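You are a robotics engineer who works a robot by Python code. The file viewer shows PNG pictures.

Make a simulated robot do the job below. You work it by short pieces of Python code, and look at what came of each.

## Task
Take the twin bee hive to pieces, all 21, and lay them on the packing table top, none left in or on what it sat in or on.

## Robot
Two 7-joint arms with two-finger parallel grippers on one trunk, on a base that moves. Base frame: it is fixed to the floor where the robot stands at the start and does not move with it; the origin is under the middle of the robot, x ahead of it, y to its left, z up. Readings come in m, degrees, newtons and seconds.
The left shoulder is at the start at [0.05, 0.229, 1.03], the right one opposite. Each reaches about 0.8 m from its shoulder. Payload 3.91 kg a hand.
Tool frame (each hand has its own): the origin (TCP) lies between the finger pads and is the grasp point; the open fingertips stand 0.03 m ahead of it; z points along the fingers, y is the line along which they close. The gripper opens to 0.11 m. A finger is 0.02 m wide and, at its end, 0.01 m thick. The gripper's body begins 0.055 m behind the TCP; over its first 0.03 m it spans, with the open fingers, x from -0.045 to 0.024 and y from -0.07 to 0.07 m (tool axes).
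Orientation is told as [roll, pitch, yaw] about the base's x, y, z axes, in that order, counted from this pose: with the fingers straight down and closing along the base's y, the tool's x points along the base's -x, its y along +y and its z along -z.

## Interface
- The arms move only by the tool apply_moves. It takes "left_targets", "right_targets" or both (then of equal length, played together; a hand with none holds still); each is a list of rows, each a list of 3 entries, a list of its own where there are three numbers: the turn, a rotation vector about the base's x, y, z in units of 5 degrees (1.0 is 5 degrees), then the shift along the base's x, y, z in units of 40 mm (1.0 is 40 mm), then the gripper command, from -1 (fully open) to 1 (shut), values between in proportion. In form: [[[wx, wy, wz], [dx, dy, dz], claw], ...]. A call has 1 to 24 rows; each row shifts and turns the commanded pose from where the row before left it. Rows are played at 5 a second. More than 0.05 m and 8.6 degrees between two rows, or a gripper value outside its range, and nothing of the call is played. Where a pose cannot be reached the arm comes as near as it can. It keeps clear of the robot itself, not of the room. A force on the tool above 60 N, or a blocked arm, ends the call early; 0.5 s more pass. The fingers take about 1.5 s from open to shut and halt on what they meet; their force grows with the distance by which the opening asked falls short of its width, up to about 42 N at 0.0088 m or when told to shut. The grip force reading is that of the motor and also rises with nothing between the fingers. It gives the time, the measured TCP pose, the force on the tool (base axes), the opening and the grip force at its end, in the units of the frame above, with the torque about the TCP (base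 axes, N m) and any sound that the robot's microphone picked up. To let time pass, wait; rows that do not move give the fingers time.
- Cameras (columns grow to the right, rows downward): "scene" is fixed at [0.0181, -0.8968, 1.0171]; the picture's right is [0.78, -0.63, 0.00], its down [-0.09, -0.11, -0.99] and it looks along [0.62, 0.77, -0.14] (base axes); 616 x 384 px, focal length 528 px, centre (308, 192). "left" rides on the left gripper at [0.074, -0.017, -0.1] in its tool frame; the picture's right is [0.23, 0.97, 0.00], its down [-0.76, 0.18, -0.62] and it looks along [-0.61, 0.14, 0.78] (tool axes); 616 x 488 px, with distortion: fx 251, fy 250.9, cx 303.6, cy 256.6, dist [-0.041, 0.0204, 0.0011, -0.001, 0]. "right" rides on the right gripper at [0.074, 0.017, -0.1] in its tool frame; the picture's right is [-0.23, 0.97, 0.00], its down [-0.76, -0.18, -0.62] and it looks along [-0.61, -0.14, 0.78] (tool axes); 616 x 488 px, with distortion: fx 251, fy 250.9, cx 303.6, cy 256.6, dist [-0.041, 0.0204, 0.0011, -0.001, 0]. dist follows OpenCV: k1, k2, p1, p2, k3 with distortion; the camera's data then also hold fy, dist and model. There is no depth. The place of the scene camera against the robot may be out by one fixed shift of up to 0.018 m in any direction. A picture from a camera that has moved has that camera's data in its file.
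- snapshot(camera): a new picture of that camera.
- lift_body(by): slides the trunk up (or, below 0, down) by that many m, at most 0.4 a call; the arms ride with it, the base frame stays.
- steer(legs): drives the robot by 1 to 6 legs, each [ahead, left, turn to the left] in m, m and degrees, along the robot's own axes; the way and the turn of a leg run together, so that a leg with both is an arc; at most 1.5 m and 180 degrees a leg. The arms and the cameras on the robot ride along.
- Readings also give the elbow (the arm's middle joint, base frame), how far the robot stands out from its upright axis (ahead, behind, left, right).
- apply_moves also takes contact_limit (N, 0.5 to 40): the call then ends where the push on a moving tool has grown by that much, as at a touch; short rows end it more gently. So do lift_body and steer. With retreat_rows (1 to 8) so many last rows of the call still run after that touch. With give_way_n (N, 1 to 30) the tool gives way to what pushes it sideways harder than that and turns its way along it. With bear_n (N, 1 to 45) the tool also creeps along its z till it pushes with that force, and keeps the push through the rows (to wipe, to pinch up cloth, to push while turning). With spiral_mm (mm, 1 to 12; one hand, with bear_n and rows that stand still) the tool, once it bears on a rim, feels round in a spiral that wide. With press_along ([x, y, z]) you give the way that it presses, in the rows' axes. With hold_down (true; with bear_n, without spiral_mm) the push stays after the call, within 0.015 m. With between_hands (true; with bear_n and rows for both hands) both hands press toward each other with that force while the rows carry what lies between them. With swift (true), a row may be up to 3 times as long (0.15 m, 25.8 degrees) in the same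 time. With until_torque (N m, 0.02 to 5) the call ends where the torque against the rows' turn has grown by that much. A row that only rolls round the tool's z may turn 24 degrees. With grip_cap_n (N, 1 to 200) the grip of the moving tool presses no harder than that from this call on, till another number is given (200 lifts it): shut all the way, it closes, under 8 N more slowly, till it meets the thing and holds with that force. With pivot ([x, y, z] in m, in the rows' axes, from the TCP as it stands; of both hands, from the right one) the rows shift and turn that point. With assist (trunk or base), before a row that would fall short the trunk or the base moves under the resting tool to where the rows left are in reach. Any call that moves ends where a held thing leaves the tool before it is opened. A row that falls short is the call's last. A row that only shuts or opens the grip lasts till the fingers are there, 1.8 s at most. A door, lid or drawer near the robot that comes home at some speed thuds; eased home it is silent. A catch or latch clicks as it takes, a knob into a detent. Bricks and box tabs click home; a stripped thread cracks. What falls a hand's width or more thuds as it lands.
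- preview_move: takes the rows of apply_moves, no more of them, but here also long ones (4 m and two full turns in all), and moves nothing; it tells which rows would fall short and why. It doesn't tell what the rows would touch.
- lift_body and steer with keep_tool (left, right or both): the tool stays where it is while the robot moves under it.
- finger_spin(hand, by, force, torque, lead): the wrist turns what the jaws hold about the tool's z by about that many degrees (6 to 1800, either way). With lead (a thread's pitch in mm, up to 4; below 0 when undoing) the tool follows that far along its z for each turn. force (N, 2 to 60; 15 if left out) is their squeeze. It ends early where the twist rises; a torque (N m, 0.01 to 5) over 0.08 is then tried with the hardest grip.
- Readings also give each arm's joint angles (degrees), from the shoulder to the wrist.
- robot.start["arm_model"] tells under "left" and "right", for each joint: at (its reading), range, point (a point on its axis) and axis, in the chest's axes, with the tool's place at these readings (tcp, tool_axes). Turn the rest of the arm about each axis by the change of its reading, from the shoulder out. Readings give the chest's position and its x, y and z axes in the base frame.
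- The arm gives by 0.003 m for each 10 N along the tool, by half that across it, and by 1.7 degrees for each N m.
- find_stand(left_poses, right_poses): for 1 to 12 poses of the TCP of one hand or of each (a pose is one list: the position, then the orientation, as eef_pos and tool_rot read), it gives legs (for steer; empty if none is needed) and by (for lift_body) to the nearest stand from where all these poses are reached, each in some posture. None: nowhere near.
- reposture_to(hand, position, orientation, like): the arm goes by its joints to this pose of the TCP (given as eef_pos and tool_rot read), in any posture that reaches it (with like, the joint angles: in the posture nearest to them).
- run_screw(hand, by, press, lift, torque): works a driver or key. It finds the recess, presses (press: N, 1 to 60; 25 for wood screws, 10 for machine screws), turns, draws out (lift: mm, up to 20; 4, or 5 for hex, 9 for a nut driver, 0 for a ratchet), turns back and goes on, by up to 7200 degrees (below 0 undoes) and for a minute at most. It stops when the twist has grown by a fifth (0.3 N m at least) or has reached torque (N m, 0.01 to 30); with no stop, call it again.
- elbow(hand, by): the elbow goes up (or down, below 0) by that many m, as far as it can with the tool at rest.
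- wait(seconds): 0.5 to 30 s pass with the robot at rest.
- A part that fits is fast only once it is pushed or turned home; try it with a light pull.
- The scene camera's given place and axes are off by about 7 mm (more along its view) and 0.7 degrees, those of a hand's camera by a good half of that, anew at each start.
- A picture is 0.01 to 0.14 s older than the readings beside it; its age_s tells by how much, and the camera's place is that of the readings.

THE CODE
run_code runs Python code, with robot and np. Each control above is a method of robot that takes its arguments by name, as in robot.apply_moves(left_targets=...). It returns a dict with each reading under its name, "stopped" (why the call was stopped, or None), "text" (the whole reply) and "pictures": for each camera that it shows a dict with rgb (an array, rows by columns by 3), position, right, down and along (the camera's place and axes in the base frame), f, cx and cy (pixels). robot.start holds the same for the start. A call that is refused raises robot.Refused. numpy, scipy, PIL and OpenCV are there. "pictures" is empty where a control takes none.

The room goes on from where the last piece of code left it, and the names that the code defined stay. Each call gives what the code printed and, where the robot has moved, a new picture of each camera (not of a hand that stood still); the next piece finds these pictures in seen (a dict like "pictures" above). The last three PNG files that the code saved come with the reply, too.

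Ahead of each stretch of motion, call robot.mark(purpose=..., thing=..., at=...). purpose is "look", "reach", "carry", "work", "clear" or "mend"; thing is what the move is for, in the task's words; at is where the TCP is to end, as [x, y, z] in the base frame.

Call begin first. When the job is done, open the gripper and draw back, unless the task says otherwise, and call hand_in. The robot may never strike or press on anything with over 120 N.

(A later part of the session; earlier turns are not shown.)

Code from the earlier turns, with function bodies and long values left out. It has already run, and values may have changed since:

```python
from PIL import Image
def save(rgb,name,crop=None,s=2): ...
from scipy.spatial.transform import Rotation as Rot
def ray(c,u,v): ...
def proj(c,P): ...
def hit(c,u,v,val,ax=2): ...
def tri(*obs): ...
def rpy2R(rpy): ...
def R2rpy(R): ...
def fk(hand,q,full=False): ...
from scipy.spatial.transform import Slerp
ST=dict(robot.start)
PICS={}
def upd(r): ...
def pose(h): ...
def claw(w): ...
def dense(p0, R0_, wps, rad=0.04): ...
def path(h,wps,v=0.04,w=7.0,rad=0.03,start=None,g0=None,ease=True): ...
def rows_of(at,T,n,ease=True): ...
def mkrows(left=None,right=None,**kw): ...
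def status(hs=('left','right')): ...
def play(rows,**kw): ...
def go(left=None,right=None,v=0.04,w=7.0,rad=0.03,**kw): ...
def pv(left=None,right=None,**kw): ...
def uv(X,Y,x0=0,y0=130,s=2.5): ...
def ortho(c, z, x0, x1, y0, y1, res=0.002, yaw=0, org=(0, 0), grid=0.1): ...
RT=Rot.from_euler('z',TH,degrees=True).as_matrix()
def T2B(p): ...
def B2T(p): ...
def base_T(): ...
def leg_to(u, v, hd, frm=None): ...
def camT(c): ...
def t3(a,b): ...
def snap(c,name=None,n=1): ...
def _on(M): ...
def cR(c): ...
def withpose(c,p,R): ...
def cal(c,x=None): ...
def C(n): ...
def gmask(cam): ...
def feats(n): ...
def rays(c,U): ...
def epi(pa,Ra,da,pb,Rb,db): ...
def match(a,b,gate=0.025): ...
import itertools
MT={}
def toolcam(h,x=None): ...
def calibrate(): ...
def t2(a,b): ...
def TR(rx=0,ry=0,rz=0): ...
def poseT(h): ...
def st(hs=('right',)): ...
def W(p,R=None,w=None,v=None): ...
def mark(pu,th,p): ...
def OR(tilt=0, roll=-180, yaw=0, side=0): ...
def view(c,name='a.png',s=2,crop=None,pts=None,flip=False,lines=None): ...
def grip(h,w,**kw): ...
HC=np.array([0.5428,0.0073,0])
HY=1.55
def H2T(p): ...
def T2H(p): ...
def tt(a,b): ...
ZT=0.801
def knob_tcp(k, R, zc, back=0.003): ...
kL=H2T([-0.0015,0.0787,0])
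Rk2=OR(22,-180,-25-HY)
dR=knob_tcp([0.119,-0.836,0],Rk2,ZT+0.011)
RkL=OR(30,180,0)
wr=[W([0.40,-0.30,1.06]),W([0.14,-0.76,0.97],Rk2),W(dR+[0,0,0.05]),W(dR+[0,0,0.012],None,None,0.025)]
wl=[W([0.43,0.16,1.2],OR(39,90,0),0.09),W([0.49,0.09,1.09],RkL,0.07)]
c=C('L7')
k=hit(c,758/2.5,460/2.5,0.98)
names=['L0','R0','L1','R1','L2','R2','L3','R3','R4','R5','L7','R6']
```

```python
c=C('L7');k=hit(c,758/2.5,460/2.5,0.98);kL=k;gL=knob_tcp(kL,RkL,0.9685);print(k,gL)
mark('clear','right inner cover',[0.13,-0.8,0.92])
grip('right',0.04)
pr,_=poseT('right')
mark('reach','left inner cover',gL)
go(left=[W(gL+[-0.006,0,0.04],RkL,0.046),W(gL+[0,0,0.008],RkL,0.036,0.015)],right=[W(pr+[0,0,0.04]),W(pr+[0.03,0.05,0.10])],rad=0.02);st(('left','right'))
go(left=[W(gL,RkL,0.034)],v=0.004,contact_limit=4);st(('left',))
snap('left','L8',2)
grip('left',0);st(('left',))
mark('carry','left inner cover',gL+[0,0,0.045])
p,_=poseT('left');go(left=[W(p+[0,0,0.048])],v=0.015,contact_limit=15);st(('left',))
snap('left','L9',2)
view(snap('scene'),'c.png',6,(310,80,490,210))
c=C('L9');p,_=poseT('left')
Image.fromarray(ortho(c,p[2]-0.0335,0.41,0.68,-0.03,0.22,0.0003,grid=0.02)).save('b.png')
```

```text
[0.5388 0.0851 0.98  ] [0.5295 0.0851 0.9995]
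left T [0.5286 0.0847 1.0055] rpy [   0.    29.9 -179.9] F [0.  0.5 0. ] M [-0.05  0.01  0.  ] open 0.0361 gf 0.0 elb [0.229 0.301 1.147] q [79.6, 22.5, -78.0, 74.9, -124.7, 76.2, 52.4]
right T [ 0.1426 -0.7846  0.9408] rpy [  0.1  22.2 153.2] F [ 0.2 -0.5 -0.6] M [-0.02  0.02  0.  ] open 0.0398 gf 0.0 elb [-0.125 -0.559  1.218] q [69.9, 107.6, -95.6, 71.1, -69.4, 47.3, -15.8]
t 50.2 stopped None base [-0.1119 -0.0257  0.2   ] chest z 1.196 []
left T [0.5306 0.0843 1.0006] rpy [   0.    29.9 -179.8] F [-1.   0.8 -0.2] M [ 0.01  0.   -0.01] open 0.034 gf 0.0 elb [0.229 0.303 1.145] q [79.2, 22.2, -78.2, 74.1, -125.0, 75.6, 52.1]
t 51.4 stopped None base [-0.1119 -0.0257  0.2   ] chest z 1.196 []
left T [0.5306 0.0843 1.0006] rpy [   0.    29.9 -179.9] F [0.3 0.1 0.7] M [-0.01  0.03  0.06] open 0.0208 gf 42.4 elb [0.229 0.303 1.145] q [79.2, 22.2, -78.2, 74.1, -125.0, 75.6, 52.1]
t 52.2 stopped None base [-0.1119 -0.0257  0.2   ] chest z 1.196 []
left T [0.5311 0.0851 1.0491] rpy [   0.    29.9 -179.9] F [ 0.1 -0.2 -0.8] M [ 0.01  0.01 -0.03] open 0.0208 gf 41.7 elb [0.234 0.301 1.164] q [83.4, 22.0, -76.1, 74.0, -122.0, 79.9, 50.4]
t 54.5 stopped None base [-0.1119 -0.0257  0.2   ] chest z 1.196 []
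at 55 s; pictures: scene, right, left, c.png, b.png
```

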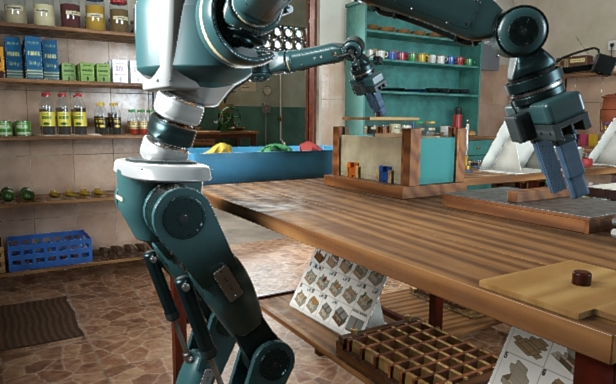

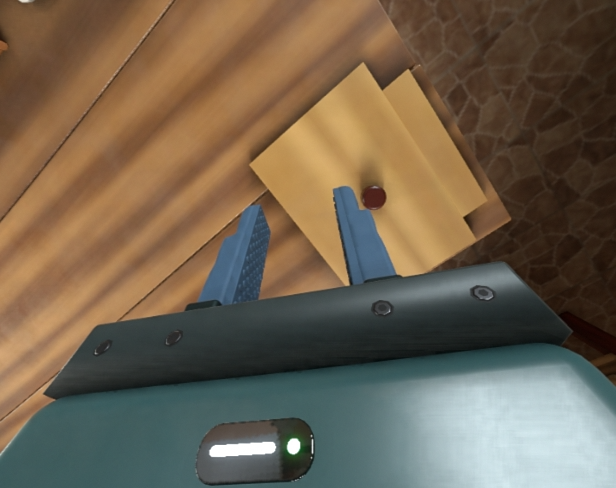

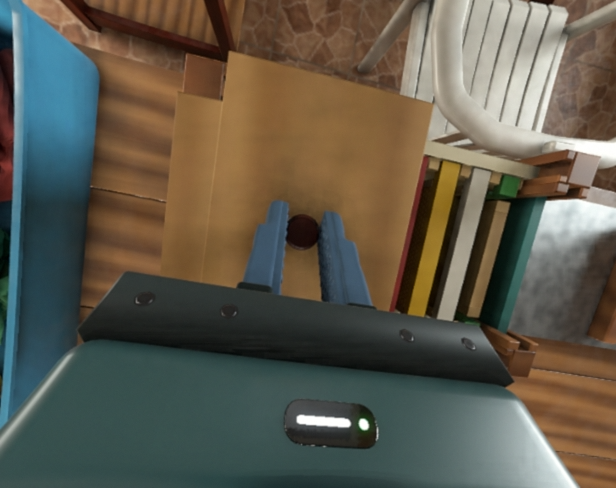

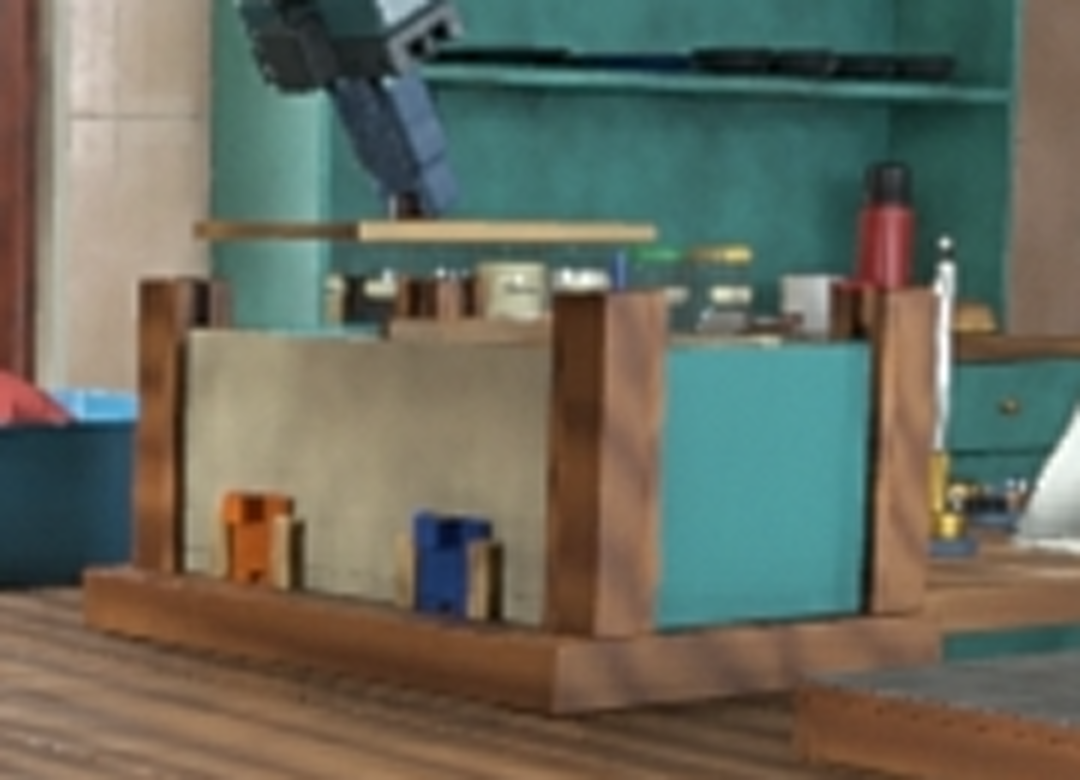

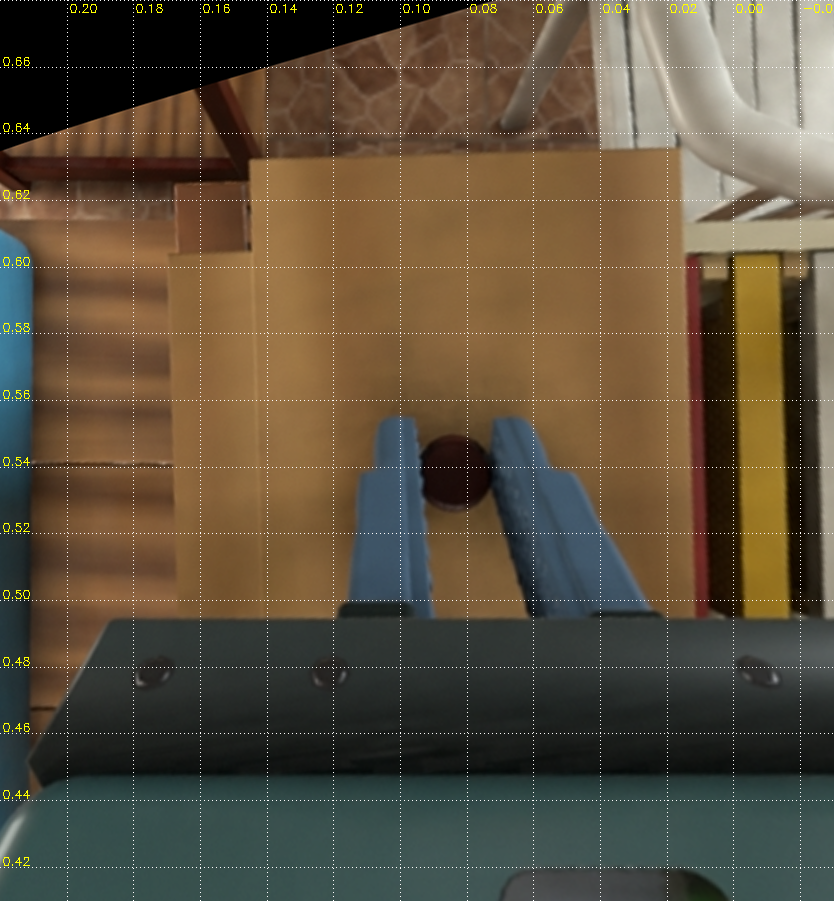

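```python
tc=toolcam('left');print([hit(tc,*px,0.024,0) for px in((80,330),(78,345),(0,430),(512,385),(590,488))])
RL2=OR(30,180,-0.8);dL=np.array([0.58,0.2635,0.842])
wl=[W([0.575,0.2635,1.05],RL2),W([0.58,0.2635,1.02],None,None,0.02),W([0.58,0.2635,0.955],None,None,0.015)]
wr=[W([0.36,-0.42,1.07],OR(22,-180,-10)),W([0.495,-0.085,1.06],OR(20,-180,HY),0.026)]
print(pv(left=wl+[W(dL)],right=wr))
mark('carry','left inner cover',dL)
go(left=wl,right=wr,v=0.043,rad=0.025);st(('left','right'))
snap('left','L10',2);snap('right','R10',4)
Image.fromarray(np.hstack([ortho(C('L10'),z,0.45,0.72,0.14,0.39,0.0005,grid=0.02) for z in(0.955-0.0335,0.9)])).save('b.png')
view('R10',s=2.5)
```

```text
[array([ 0.024 , -0.0526, -0.0735]), array([ 0.024 , -0.051 , -0.0766]), array([ 0.024 , -0.0519, -0.0904]), array([ 0.024 ,  0.0503, -0.0745]), array([ 0.024 ,  0.0524, -0.0933])]
every row is in reach
left T [0.5785 0.2654 0.9542] rpy [  0.   30.1 179.3] F [ 0.3  0.2 -1.1] M [-0.04  0.07  0.03] open 0.0208 gf 41.9 elb [0.197 0.357 1.128] q [74.1, 33.8, -73.6, 57.5, -116.8, 61.0, 23.9]
right T [ 0.493  -0.0829  1.0567] rpy [   0.2   20.1 -178.1] F [ 0.4 -0.   0. ] M [-0.02 -0.01  0.  ] open 0.0263 gf 0.1 elb [ 0.244 -0.316  1.174] q [84.4, 14.7, -73.3, 71.8, -116.2, 90.6, 51.6]
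t 59.4 stopped None base [-0.1119 -0.0257  0.3   ] chest z 1.1978 []
at 59 s; pictures: scene, right, left, b.png, a.png
```

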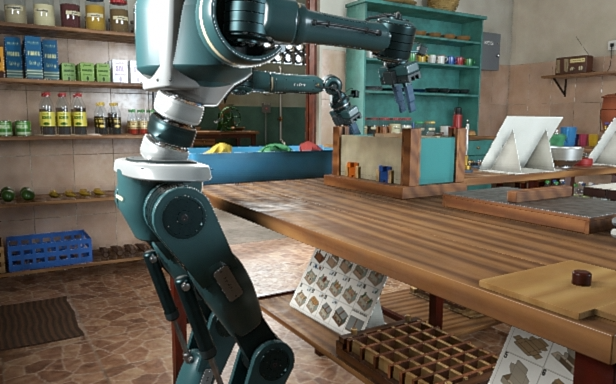

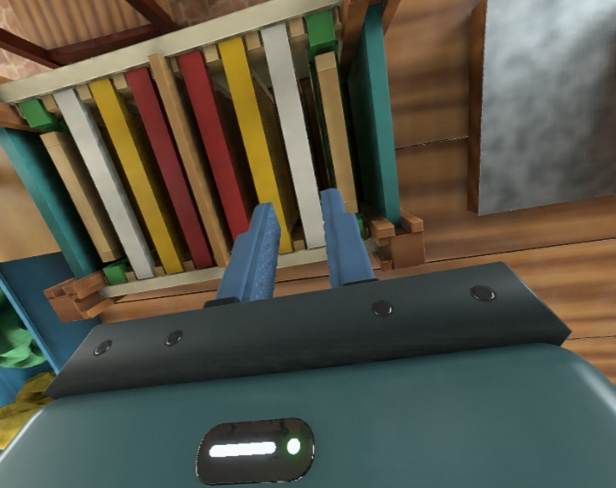

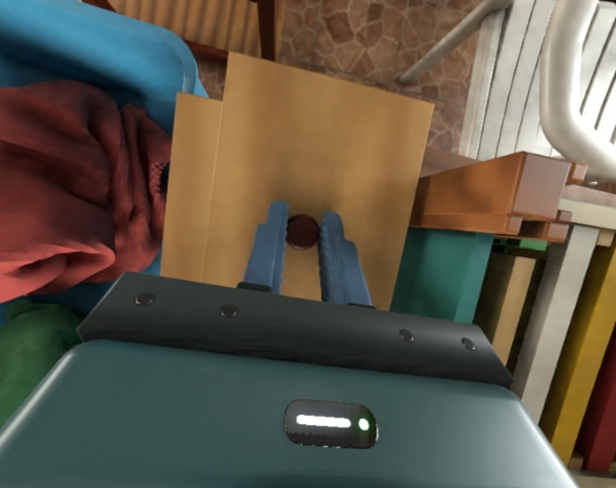

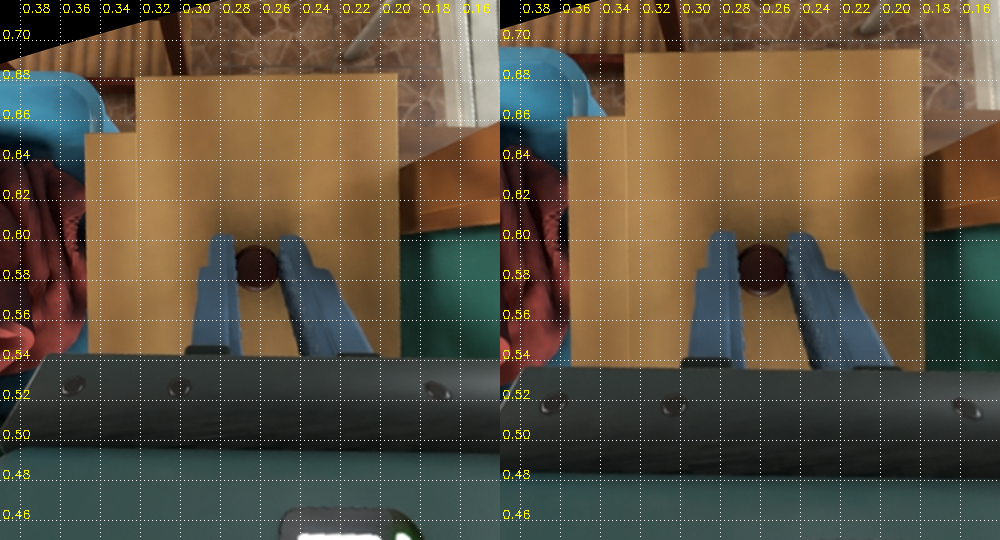

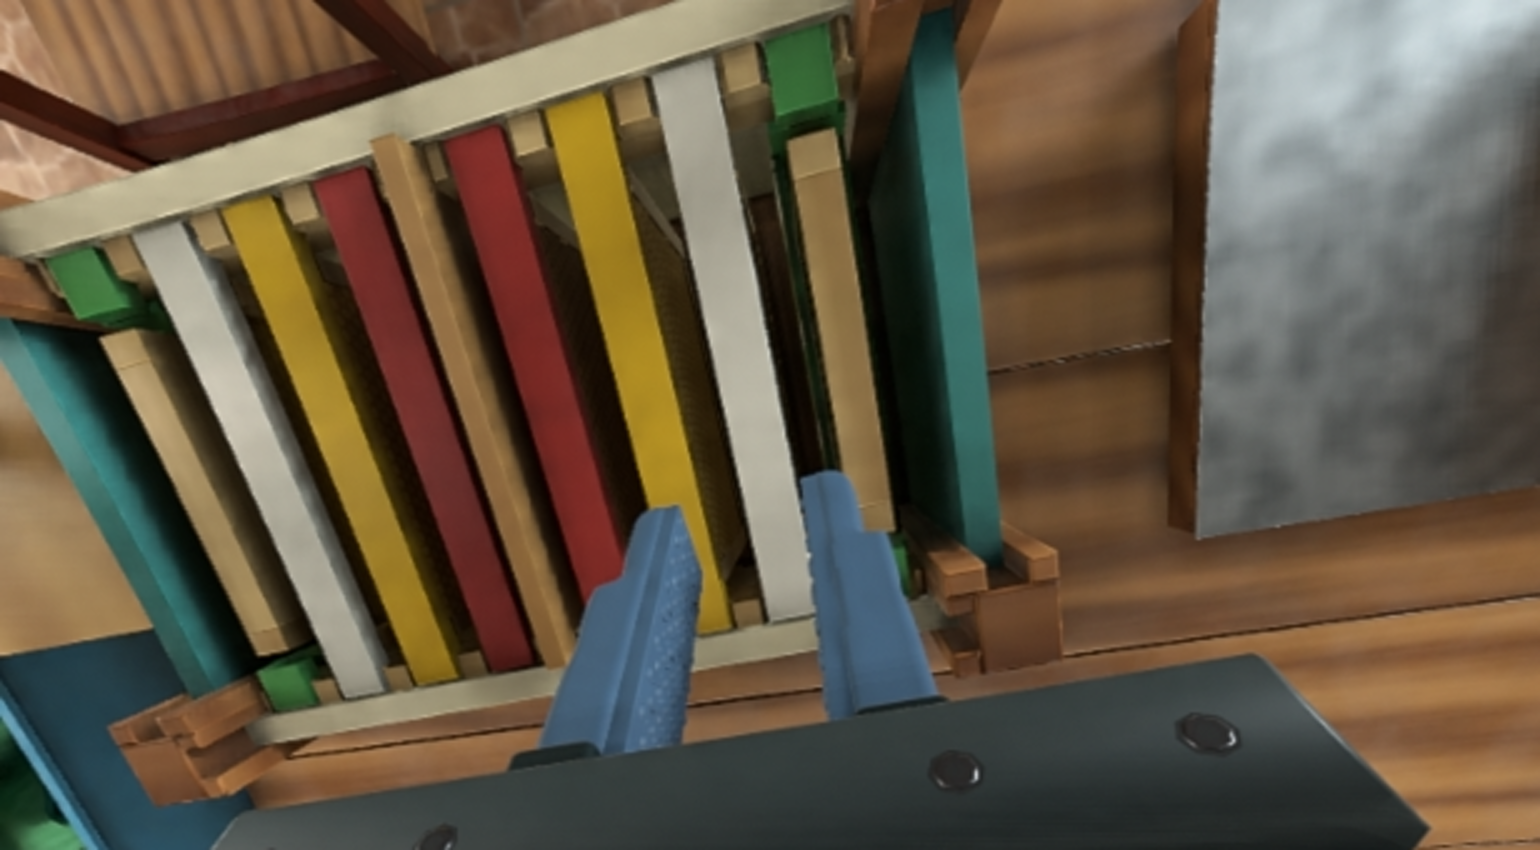

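```python
go(left=[W([0.58,0.2632,0.94],RL2),W([0.58,0.2632,0.838])],v=0.005,contact_limit=3,rad=0);st(('left',))
snap('left','L11',2);view('L11',s=2.5)
```

```text
STOPPED: stopped in row 12 (left hand): the force on the tool changed by as much as was asked; the commanded pose now lies on the row's line, as far along as the tool got
left T [0.5809 0.2618 0.8406] rpy [  0.   30.1 179.2] F [ 0.4 -0.  -0.3] M [ 0.04 -0.01  0.01] open 0.0208 gf 41.9 elb [0.2   0.323 1.082] q [65.2, 26.6, -74.8, 43.4, -118.0, 47.6, 19.7]
t 65.6 stopped stopped in row 12 (left hand): the force on the tool changed by as much as was asked; the commanded pose now lies on the row's line, as far along as the tool got base [-0.1119 -0.0257  0.2   ] chest z 1.1977 []
at 66 s; pictures: scene, left, a.png
```

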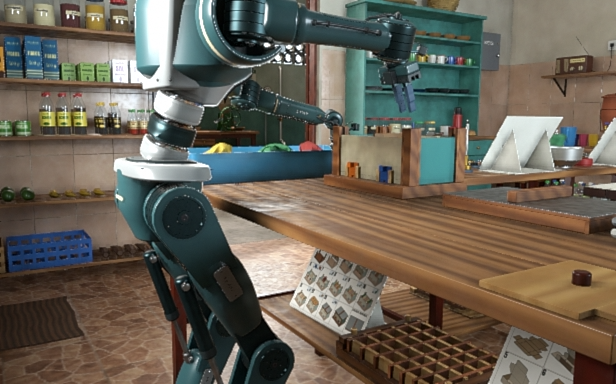

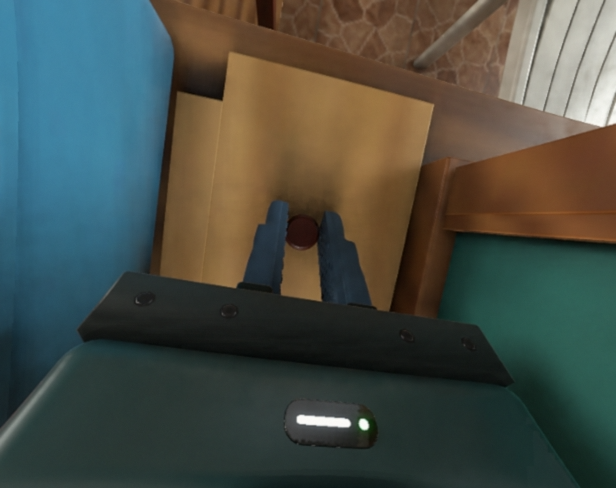

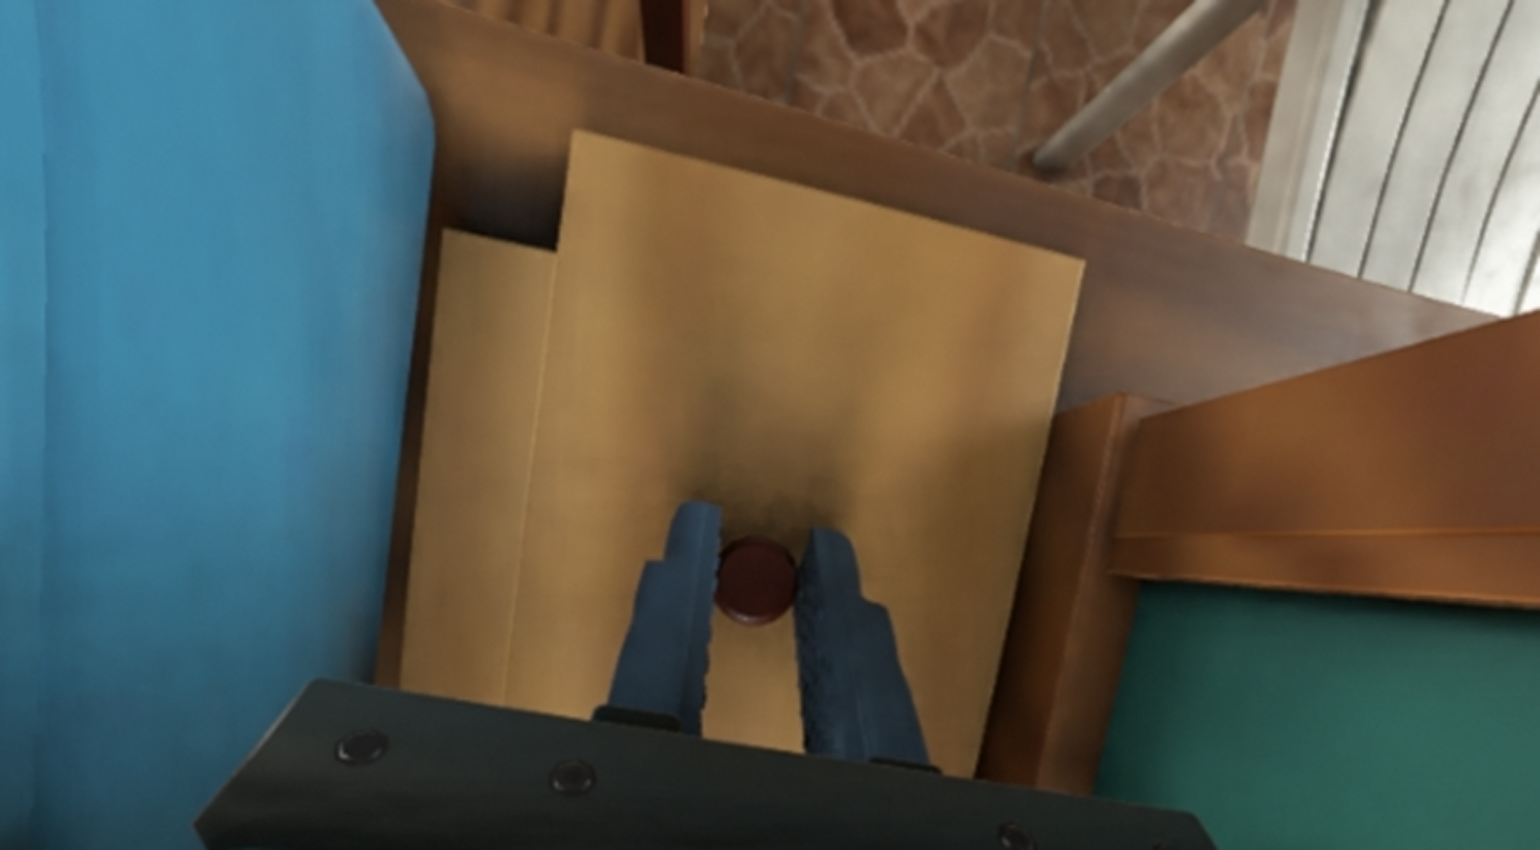

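```python
c=C('L11')
print('cover right edge',hit(c,1084/2.5,260/2.5,0.808),hit(c,975/2.5,775/2.5,0.808),'left',hit(c,443/2.5,230/2.5,0.808),'tub',hit(c,432/2.5,170/2.5,ZT),hit(c,377/2.5,675/2.5,ZT))
for z in(0.826,0.83): print('base top edge',hit(c,1122/2.5,394/2.5,z),hit(c,1040/2.5,788/2.5,z))
print('far edge',hit(c,700/2.5,77/2.5,ZT),hit(c,1500/2.5,318/2.5,ZT))
r=C('R10');l=C('L7')
def tq(a,b):
    p,e=tri((r,a[0]/2.5,a[1]/2.5),(l,370+b[0]/6,100+b[1]/6));return T2H(p).round(4),e
print('white back L',tq((652,76),(514,225)),'R',tq((713,57),(603,243)))
print('white front L',tq((772,622),(311,1115)))
print('yellow back L',tq((545,108),(350,186)),'R',tq((604,92),(445,207)))
print('red back L',tq((443,142),(180,147)),'R',tq((499,125),(280,168)))
print('section back L',tq((787,141),(640,399)),'R',tq((835,129),(711,410)),'front R',tq((895,530),(560,1030)))
print('green back: inner L',tq((775,118),(647,366)),'R',tq((838,98),(740,385)))
print('divider back R',tq((397,135),(162,103)))
print('backwall inner/top', tq((371,142),(118,93)))
Image.fromarray(ortho(r,0.953,-0.115,0.115,-0.185,0.185,0.00025,HY,HC,grid=0.02)).save('a.png')
```

```text
cover right edge [0.6846 0.1896 0.808 ] [0.5433 0.1871 0.808 ] left [0.6544 0.3459 0.808 ] tub [0.6697 0.3527 0.801 ] [0.5453 0.3527 0.801 ]
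base top edge [0.6477 0.1822 0.826 ] [0.5477 0.1785 0.826 ]
base top edge [0.6461 0.1849 0.83  ] [0.5489 0.1812 0.83  ]
far edge [0.7056 0.2943 0.801 ] [0.7029 0.0528 0.801 ]
white back L (array([ 0.0821, -0.0801,  0.9561]), [0.0002, 0.0002]) R (array([ 0.0825, -0.0982,  0.9562]), [0.0006, 0.0006])
white front L (array([-0.0853, -0.0809,  0.9559]), [0.0002, 0.0002])
yellow back L (array([ 0.082 , -0.0472,  0.956 ]), [0.0001, 0.0001]) R (array([ 0.0817, -0.0655,  0.9567]), [0.0004, 0.0004])
red back L (array([ 0.0812, -0.0142,  0.9564]), [0.0002, 0.0002]) R (array([ 0.0811, -0.0327,  0.9573]), [0.0002, 0.0002])
section back L (array([ 0.0584, -0.1147,  0.9544]), [0.0003, 0.0003]) R (array([ 0.0584, -0.1287,  0.9556]), [0.0009, 0.0009]) front R (array([-0.0608, -0.1287,  0.957 ]), [0.0004, 0.0004])
green back: inner L (array([ 0.0636, -0.1123,  0.9571]), [0.0001, 0.0001]) R (array([ 0.0633, -0.1303,  0.9592]), [0.0002, 0.0002])
divider back R (array([ 0.0823, -0.0054,  0.9658]), [0.0005, 0.0005])
backwall inner/top (array([0.0822, 0.0027, 0.9662]), [0.0003, 0.0003])
at 66 s; pictures: a.png
```

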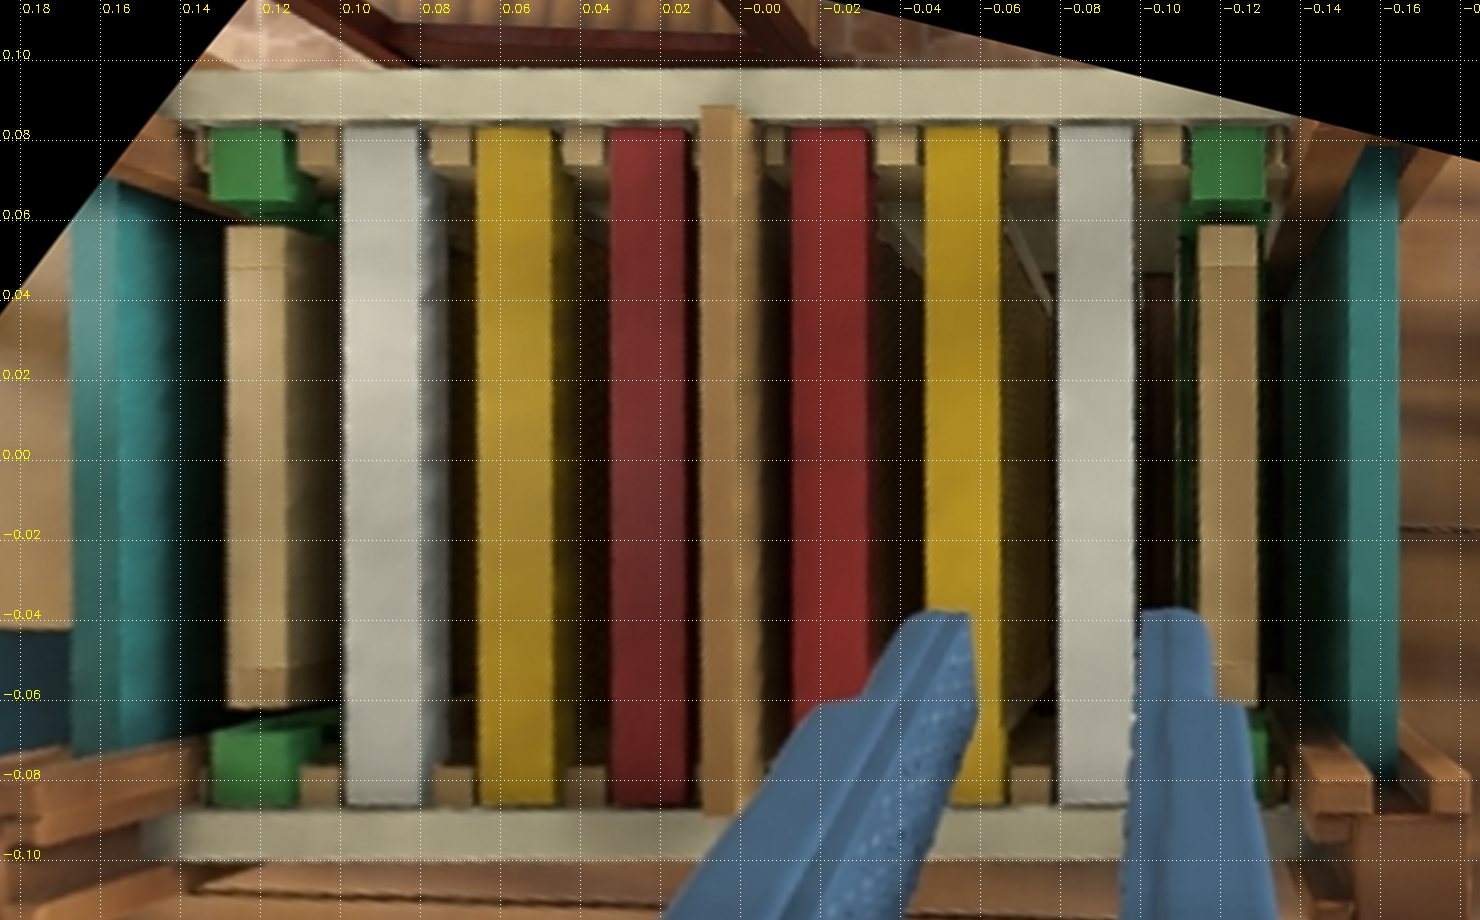

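```python
HC=H2T([-0.0015,-0.0005,0])
def Rz(a): return Rot.from_euler('z',a,degrees=True).as_matrix()
def Rx(a): return Rot.from_euler('x',a,degrees=True).as_matrix()
ROLL={'right':-180,'left':180}
class Pc:
    # a flat piece: own frame x along its top edge, y its normal, z up; origin at the middle of its top face
    def __init__(s,name,h,y,top,tau,H,x=0,tilt=20,dx=0,depth=0.016,taub=None,yaw=0,roll=None):
        s.name,s.h,s.tau,s.H,s.depth=name,h,tau,H,depth;s.taub=taub or tau
        s.P=H2T([x,y,top]);s.R=Rz(HY+yaw);t=np.radians(tilt);s.tilt=tilt
        s.Rg=RT.T@OR(tilt,ROLL[h] if roll is None else roll)   # tool in the piece's frame
        s.g=np.array([dx-0.022*np.sin(t),0,-depth+0.03*np.cos(t)+0.01*abs(np.sin(t))])
    def tool(s,P=None,R=None):
        P=s.P if P is None else P;R=s.R if R is None else R
        return P+R@s.g,RT@R@s.Rg
    def laypose(s,piv,sg=-1,phi=40,yaw=0,dz=0):
        # pivot: middle of the bottom edge on the table; sg=-1: the bottom edge points to the piece's -y
        R=Rz(yaw)@Rx(sg*(90-phi));e=np.array([0,-sg*s.taub/2,-s.H])
        return s.tool(np.array([piv[0],piv[1],ZT+dz])-R@e,R)
def seq(pc,piv,sg=-1,yaw=0):
    g,Rg_=pc.tool();up=g+[0,0,pc.H+0.05];a,Ra=pc.laypose(piv,sg,40,yaw)
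    return [W(g+[0,0,0.03],Rg_),W(g),W(up),W([min(a[0],0.33),(a[1]+up[1])/2,up[2]]),W(a+[0,0,0.06],Ra),W(a),W(a+[0,-sg*0.03,-0.06])]
for pc,piv in((Pc('sideR','right',-0.156,0.958,0.012,0.13),(0.32,-0.92)),(Pc('whiteR','right',-0.089,0.956,0.018,0.11),(0.115,-0.75)),(Pc('yellowR','right',-0.056,0.956,0.018,0.11),(0.31,-0.75)),(Pc('div','right',0,0.966,0.008,0.135,dx=-0.02),(0.31,-0.62)),(Pc('redR','right',-0.023,0.956,0.018,0.11,dx=-0.01),(0.31,-0.48)),(Pc('greenR','right',-0.1215,0.956,0.018,0.11,dx=-0.06),(0.115,-0.51))):
    print(pc.name,pv(right=seq(pc,piv),v=0.1,w=15))
for pc,piv in((Pc('whiteL','left',0.089,0.956,0.018,0.11),(0.115,-0.39)),(Pc('yellowL','left',0.056,0.956,0.018,0.11),(0.31,-0.36)),(Pc('sideL','left',0.156,0.958,0.012,0.13),(0.115,-0.26)),(Pc('greenL','left',0.1215,0.956,0.018,0.11,dx=-0.06),(0.115,-0.12))):
    print(pc.name,pv(left=[W([0.55,0.262,1.06])]+seq(pc,piv),v=0.1,w=15))
```

```text
sideR every row is in reach
whiteR right hand would fall short: row 8, 9, 10, 11, 12, 13, 14 (row 8: joint 4 at its end (1 is at the shoulder); short by 0.047 m and 0.0 degrees; another posture of the arm reaches the last pose; with assist the robot looks for a place from which the rows are in reach)
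yellowR every row is in reach
div every row is in reach
redR every row is in reach
greenR right hand would fall short: row 7, 8, 9, 10, 11, 12, 13 (row 7: joint 4 at its end (1 is at the shoulder); short by 0.084 m and 0.0 degrees; another posture of the arm reaches the last pose; with assist the robot looks for a place from which the rows are in reach)
whiteL left hand would fall short: row 12, 13, 14, 15, 16, 17 (row 12: the arm would meet the robot's body; short by 0.017 m and 1.0 degrees; another posture of the arm reaches the last pose; with assist the robot looks for a place from which the rows are in reach)
yellowL left hand would fall short: row 8, 9, 10, 11, 12, 13, 14, 15 (row 8: the arm would meet the other arm; short by 0.025 m and 0.0 degrees; another posture of the arm reaches the last pose; with assist the robot looks for a place from which the rows are in reach)
sideL left hand would fall short: row 11, 12, 13, 14, 15, 16 (row 11: the arm would meet the robot's body; short by 0.004 m and 0.0 degrees; another posture of the arm reaches the last pose; with assist the robot looks for a place from which the rows are in reach)
greenL left hand would fall short: row 10, 11, 12, 13, 14, 15, 16 (row 10: joint 4 at its end (1 is at the shoulder); short by 0.013 m and 0.0 degrees; no clear posture reaches the last pose from here; it does with the base -0.071 m ahead and 0.071 to the left; it does with the tool turned by [-19.0, 11.0, -21.0] degrees about the base axes; with assist the robot looks for a place from which the rows are in reach)
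at 66 s; pictures: scene
```

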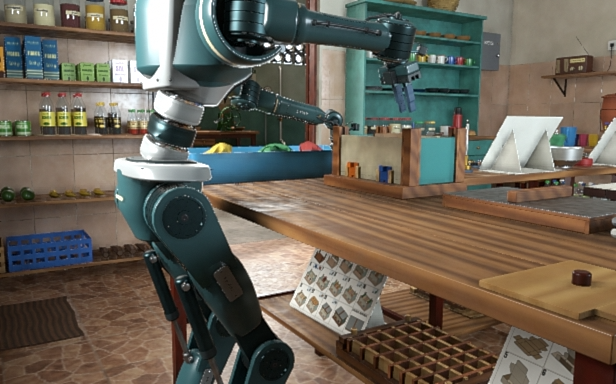

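```python
def seq(pc,piv,sg=-1,yaw=0,dz=0,back=True):
    g,Rg_=pc.tool();up=g+[0,0,pc.H+0.045];a,Ra=pc.laypose(piv,sg,40,yaw);o=np.array([0,0,-dz])
    mid=[0.30,a[1]*0.6+up[1]*0.4,1.04]
    Rm=Slerp([0,1],Rot.from_matrix([Rg_,Ra]))(0.6).as_matrix()
    L=[(g+[0,0,0.03],Rg_),(g,Rg_),(up,Rg_),([0.33,up[1]*0.8+a[1]*0.2,up[2]],Rg_),(mid,Rm),(a+[0,0,0.035],Ra),(a,Ra),(a+[0,-sg*0.0,-0.05],Ra),(a+[0,-sg*0.03,-0.03],Ra),(a+[0.05,-sg*0.03,0.03],Ra),([0.42,g[1],1.06],Rg_)]
    return [W(np.array(p)+o,R) for p,R in L]
def short(t): return t[:230]
for dz in(0,0.07):
  for piv,sg in(((0.115,-0.75),-1),((0.115,-0.625),-1),((0.115,-0.5),-1),((0.115,-0.375),-1),((0.115,-0.25),1),((0.115,-0.125),1),((0.115,0.0),1),((0.115,-0.375),1),((0.115,-0.5),1)):
    print(dz,piv,sg,short(pv(right=seq(Pc('w','right',-0.089,0.956,0.018,0.11),piv,sg,dz=dz),v=0.12,w=20)))
```

```text
0 (0.115, -0.75) -1 right hand would fall short: row 10, 11, 12 (row 10: joint 5 at its end (1 is at the shoulder); short by 0.085 m and 4.0 degrees; another posture of the arm reaches the last pose; with assist the robot looks for a place from which
0 (0.115, -0.625) -1 right hand would fall short: row 8, 9, 10, 15, 16 (row 8: joint 4 at its end (1 is at the shoulder); short by 0.025 m and 2.0 degrees; another posture of the arm reaches the last pose; with assist the robot looks for a place from 
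0 (0.115, -0.5) -1 right hand would fall short: row 7, 8, 9, 10 (row 7: joint 4 at its end (1 is at the shoulder); short by 0.008 m and 1.0 degrees; another posture of the arm reaches the last pose; with assist the robot looks for a place from which
0 (0.115, -0.375) -1 right hand would fall short: row 8 (row 8: joint 4 at its end (1 is at the shoulder); short by 0.058 m and 4.0 degrees; another posture of the arm reaches the last pose; with assist the robot looks for a place from which the rows 
0 (0.115, -0.25) 1 every row is in reach
0 (0.115, -0.125) 1 right hand would fall short: row 7, 8, 9 (row 7: joint 4 at its end (1 is at the shoulder); short by 0.024 m and 2.0 degrees; another posture of the arm reaches the last pose; with assist the robot looks for a place from which the
0 (0.115, 0.0) 1 right hand would fall short: row 8, 9, 10 (row 8: joint 4 at its end (1 is at the shoulder); short by 0.111 m and 10.0 degrees; another posture of the arm reaches the last pose; with assist the robot looks for a place from which t
0 (0.115, -0.375) 1 every row is in reach
0 (0.115, -0.5) 1 every row is in reach
0.07 (0.115, -0.75) -1 right hand would fall short: row 10, 11, 12, 13 (row 10: joint 5 at its end (1 is at the shoulder); short by 0.069 m and 4.0 degrees; another posture of the arm reaches the last pose; with assist the robot looks for a place from w
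0.07 (0.115, -0.625) -1 right hand would fall short: row 9, 10, 11, 12 (row 9: joint 5 at its end (1 is at the shoulder); short by 0.066 m and 5.0 degrees; another posture of the arm reaches the last pose; with assist the robot looks for a place from whi
0.07 (0.115, -0.5) -1 every row is in reach
0.07 (0.115, -0.375) -1 every row is in reach
0.07 (0.115, -0.25) 1 every row is in reach
0.07 (0.115, -0.125) 1 every row is in reach
0.07 (0.115, 0.0) 1 every row is in reach
0.07 (0.115, -0.375) 1 every row is in reach
0.07 (0.115, -0.5) 1 every row is in reach
at 66 s; pictures: scene
```

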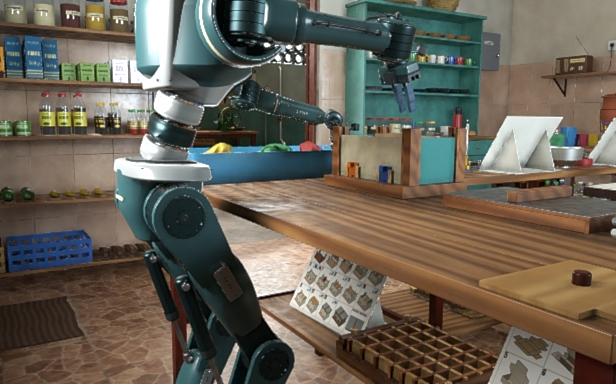

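```python
mark('clear','left inner cover',[0.5,0.25,1.06])
grip('left',0.036)
pc=Pc('right side wall','right',-0.156,0.958,0.012,0.13)
g,Rg_=pc.tool();pl,_=poseT('left')
mark('reach',pc.name,g)
go(left=[W([0.57,0.263,0.90],None,None,0.03),W([0.53,0.263,1.02]),W([0.49,0.25,1.06],OR(20,180,HY),0.026)],right=[W(g+[-0.003,0,0.055],Rg_,0.026),W(g+[0,0,0.024],Rg_,0.026,0.015)],rad=0.03);st(('left','right'))
snap('right','R12',3);snap('left','L12',3)
def fingers(h,tcp,R,w):
    R=RT.T@R;L=[]
    for s in(-1,1): L.append([tcp+R@np.array(q) for q in([-.01,s*w/2,.03],[.01,s*w/2,.03],[.01,s*(w/2+.01),.03],[-.01,s*(w/2+.01),.03],[-.01,s*w/2,.03])])
    return L
def topface(pc,L):
    return [[pc.P+pc.R@np.array(q) for q in([-L/2,-pc.tau/2,0],[L/2,-pc.tau/2,0],[L/2,pc.tau/2,0],[-L/2,pc.tau/2,0],[-L/2,-pc.tau/2,0])]]
view('R12',s=3,crop=(120,0,500,310),lines=topface(pc,0.14));view('L12','b.png',s=2.5)
```

```text
left T [0.4882 0.252  1.0583] rpy [   0.    20.  -178.9] F [-0.5  0.4 -0.5] M [-0.03  0.02  0.01] open 0.0261 gf 0.1 elb [0.176 0.403 1.172] q [82.2, 43.8, -70.3, 81.0, -109.6, 86.8, 35.1]
right T [ 0.5396 -0.15    0.9979] rpy [   0.2   20.1 -178.1] F [-0.5 -0.2  0.8] M [ 0.01 -0.04  0.02] open 0.0263 gf 0.1 elb [ 0.236 -0.334  1.147] q [79.7, 18.7, -74.5, 62.4, -117.4, 80.8, 40.3]
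t 68.2 stopped None base [-0.112  -0.0257  0.2   ] chest z 1.1977 []
at 68 s; pictures: scene, right, left, a.png, b.png
```

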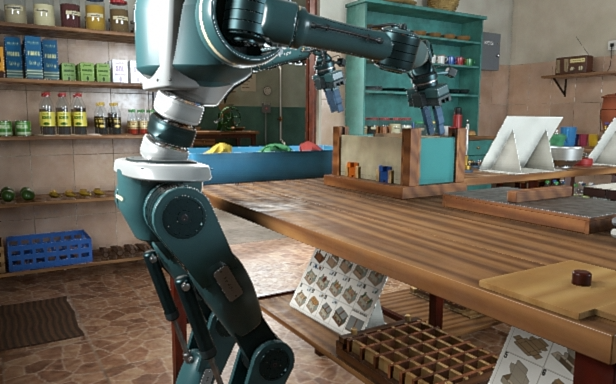

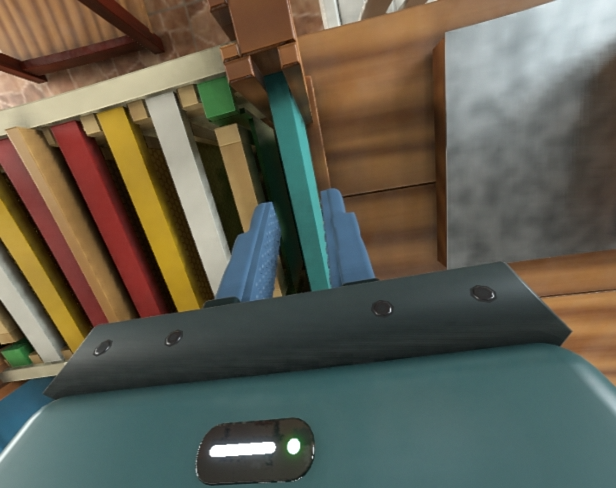

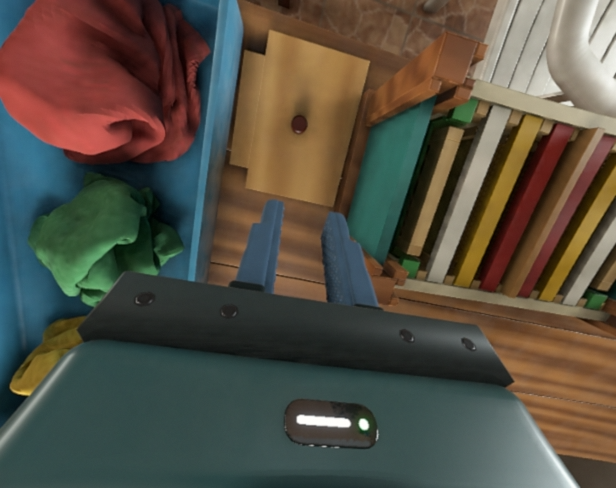

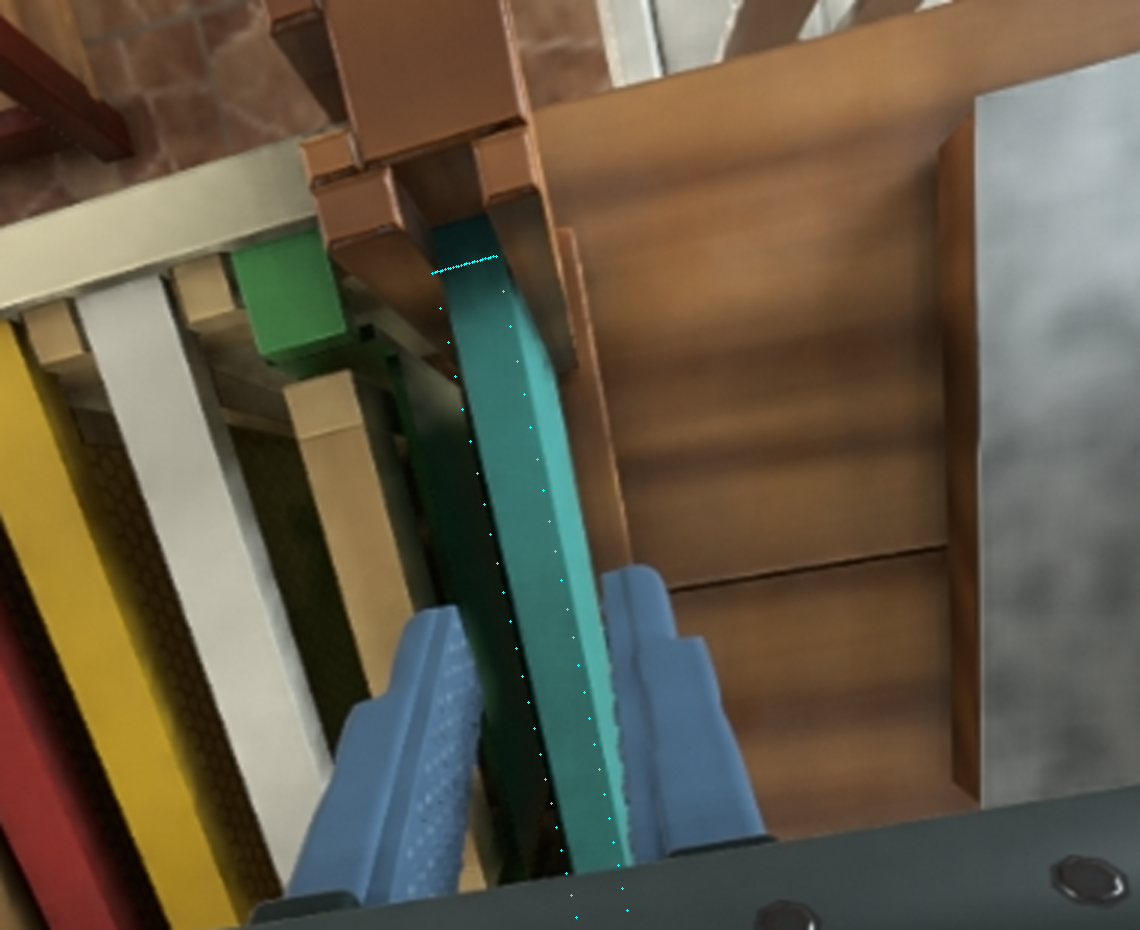

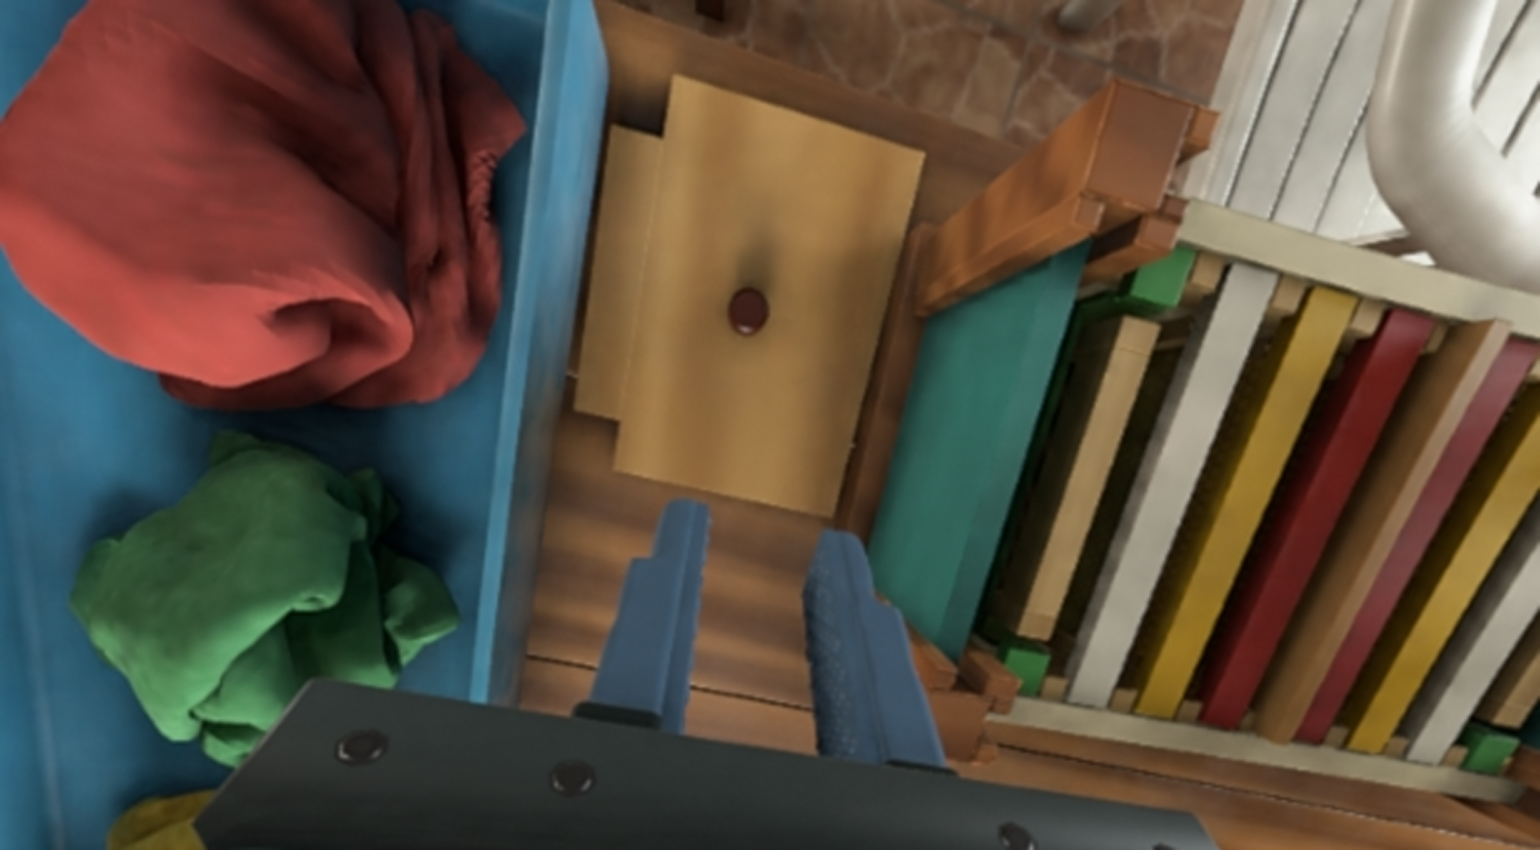

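```python
r=robot.snapshot(camera='right');print(r.keys(),r['text'][:200])
pc=Pc('right side wall','right',-0.157,0.958,0.012,0.13)
g,Rg_=pc.tool()
go(right=[W(g+[0,0,0.015],Rg_,0.024),W(g,Rg_,0.022)],v=0.005,contact_limit=5,rad=0);st();print(g)
if not ST['stopped']:
    grip('right',0);st()
    mark('carry',pc.name,g+[0,0,0.175])
    upd(robot.lift_body(by=0.07,contact_limit=12));st(('left','right'))
view(snap('scene'),'c.png',6,(310,60,490,210))
```

```text
dict_keys(['stopped', 'text', 'taken', 'pictures']) taken
right T [ 0.5366 -0.1482  0.9738] rpy [  -0.1   19.6 -178.8] F [-0.3  0.1 -0.1] M [ 0.02 -0.04  0.02] open 0.0223 gf 0.0 elb [ 0.235 -0.336  1.136] q [77.6, 18.5, -75.2, 62.0, -118.3, 78.9, 41.5]
t 70.0 stopped None base [-0.1119 -0.0257  0.2   ] chest z 1.1978 []
[ 0.538  -0.1504  0.9736]
right T [ 0.5369 -0.1502  0.9741] rpy [   0.1   19.7 -178.8] F [ 0.4 -2.2  0.3] M [-0.07  0.06  0.02] open 0.011 gf 42.1 elb [ 0.236 -0.338  1.138] q [77.6, 18.6, -75.2, 62.0, -118.3, 79.0, 41.3]
t 70.6 stopped None base [-0.1119 -0.0258  0.2   ] chest z 1.1978 []
left T [0.489  0.2511 1.0896] rpy [   0.    19.9 -178.9] F [-0.2 -0.4  0.1] M [ 0.   -0.03  0.  ] open 0.0261 gf 0.1 elb [0.176 0.403 1.202] q [82.5, 43.8, -71.0, 81.0, -109.2, 86.5, 35.2]
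right T [ 0.5368 -0.1498  1.0051] rpy [  -0.1   19.8 -178.7] F [-0.9 -3.2 -0.2] M [-0.18  0.04  0.16] open 0.0109 gf 42.4 elb [ 0.236 -0.337  1.169] q [77.2, 18.8, -74.6, 62.4, -118.8, 79.0, 41.1]
t 73.1 stopped the arm was blocked (the scanner: something stands in the trunk's way); the commanded pose is now the measured one base [-0.112  -0.0257  0.2   ] chest z 1.2277 []
at 73 s; pictures: scene, right, left, c.png
```

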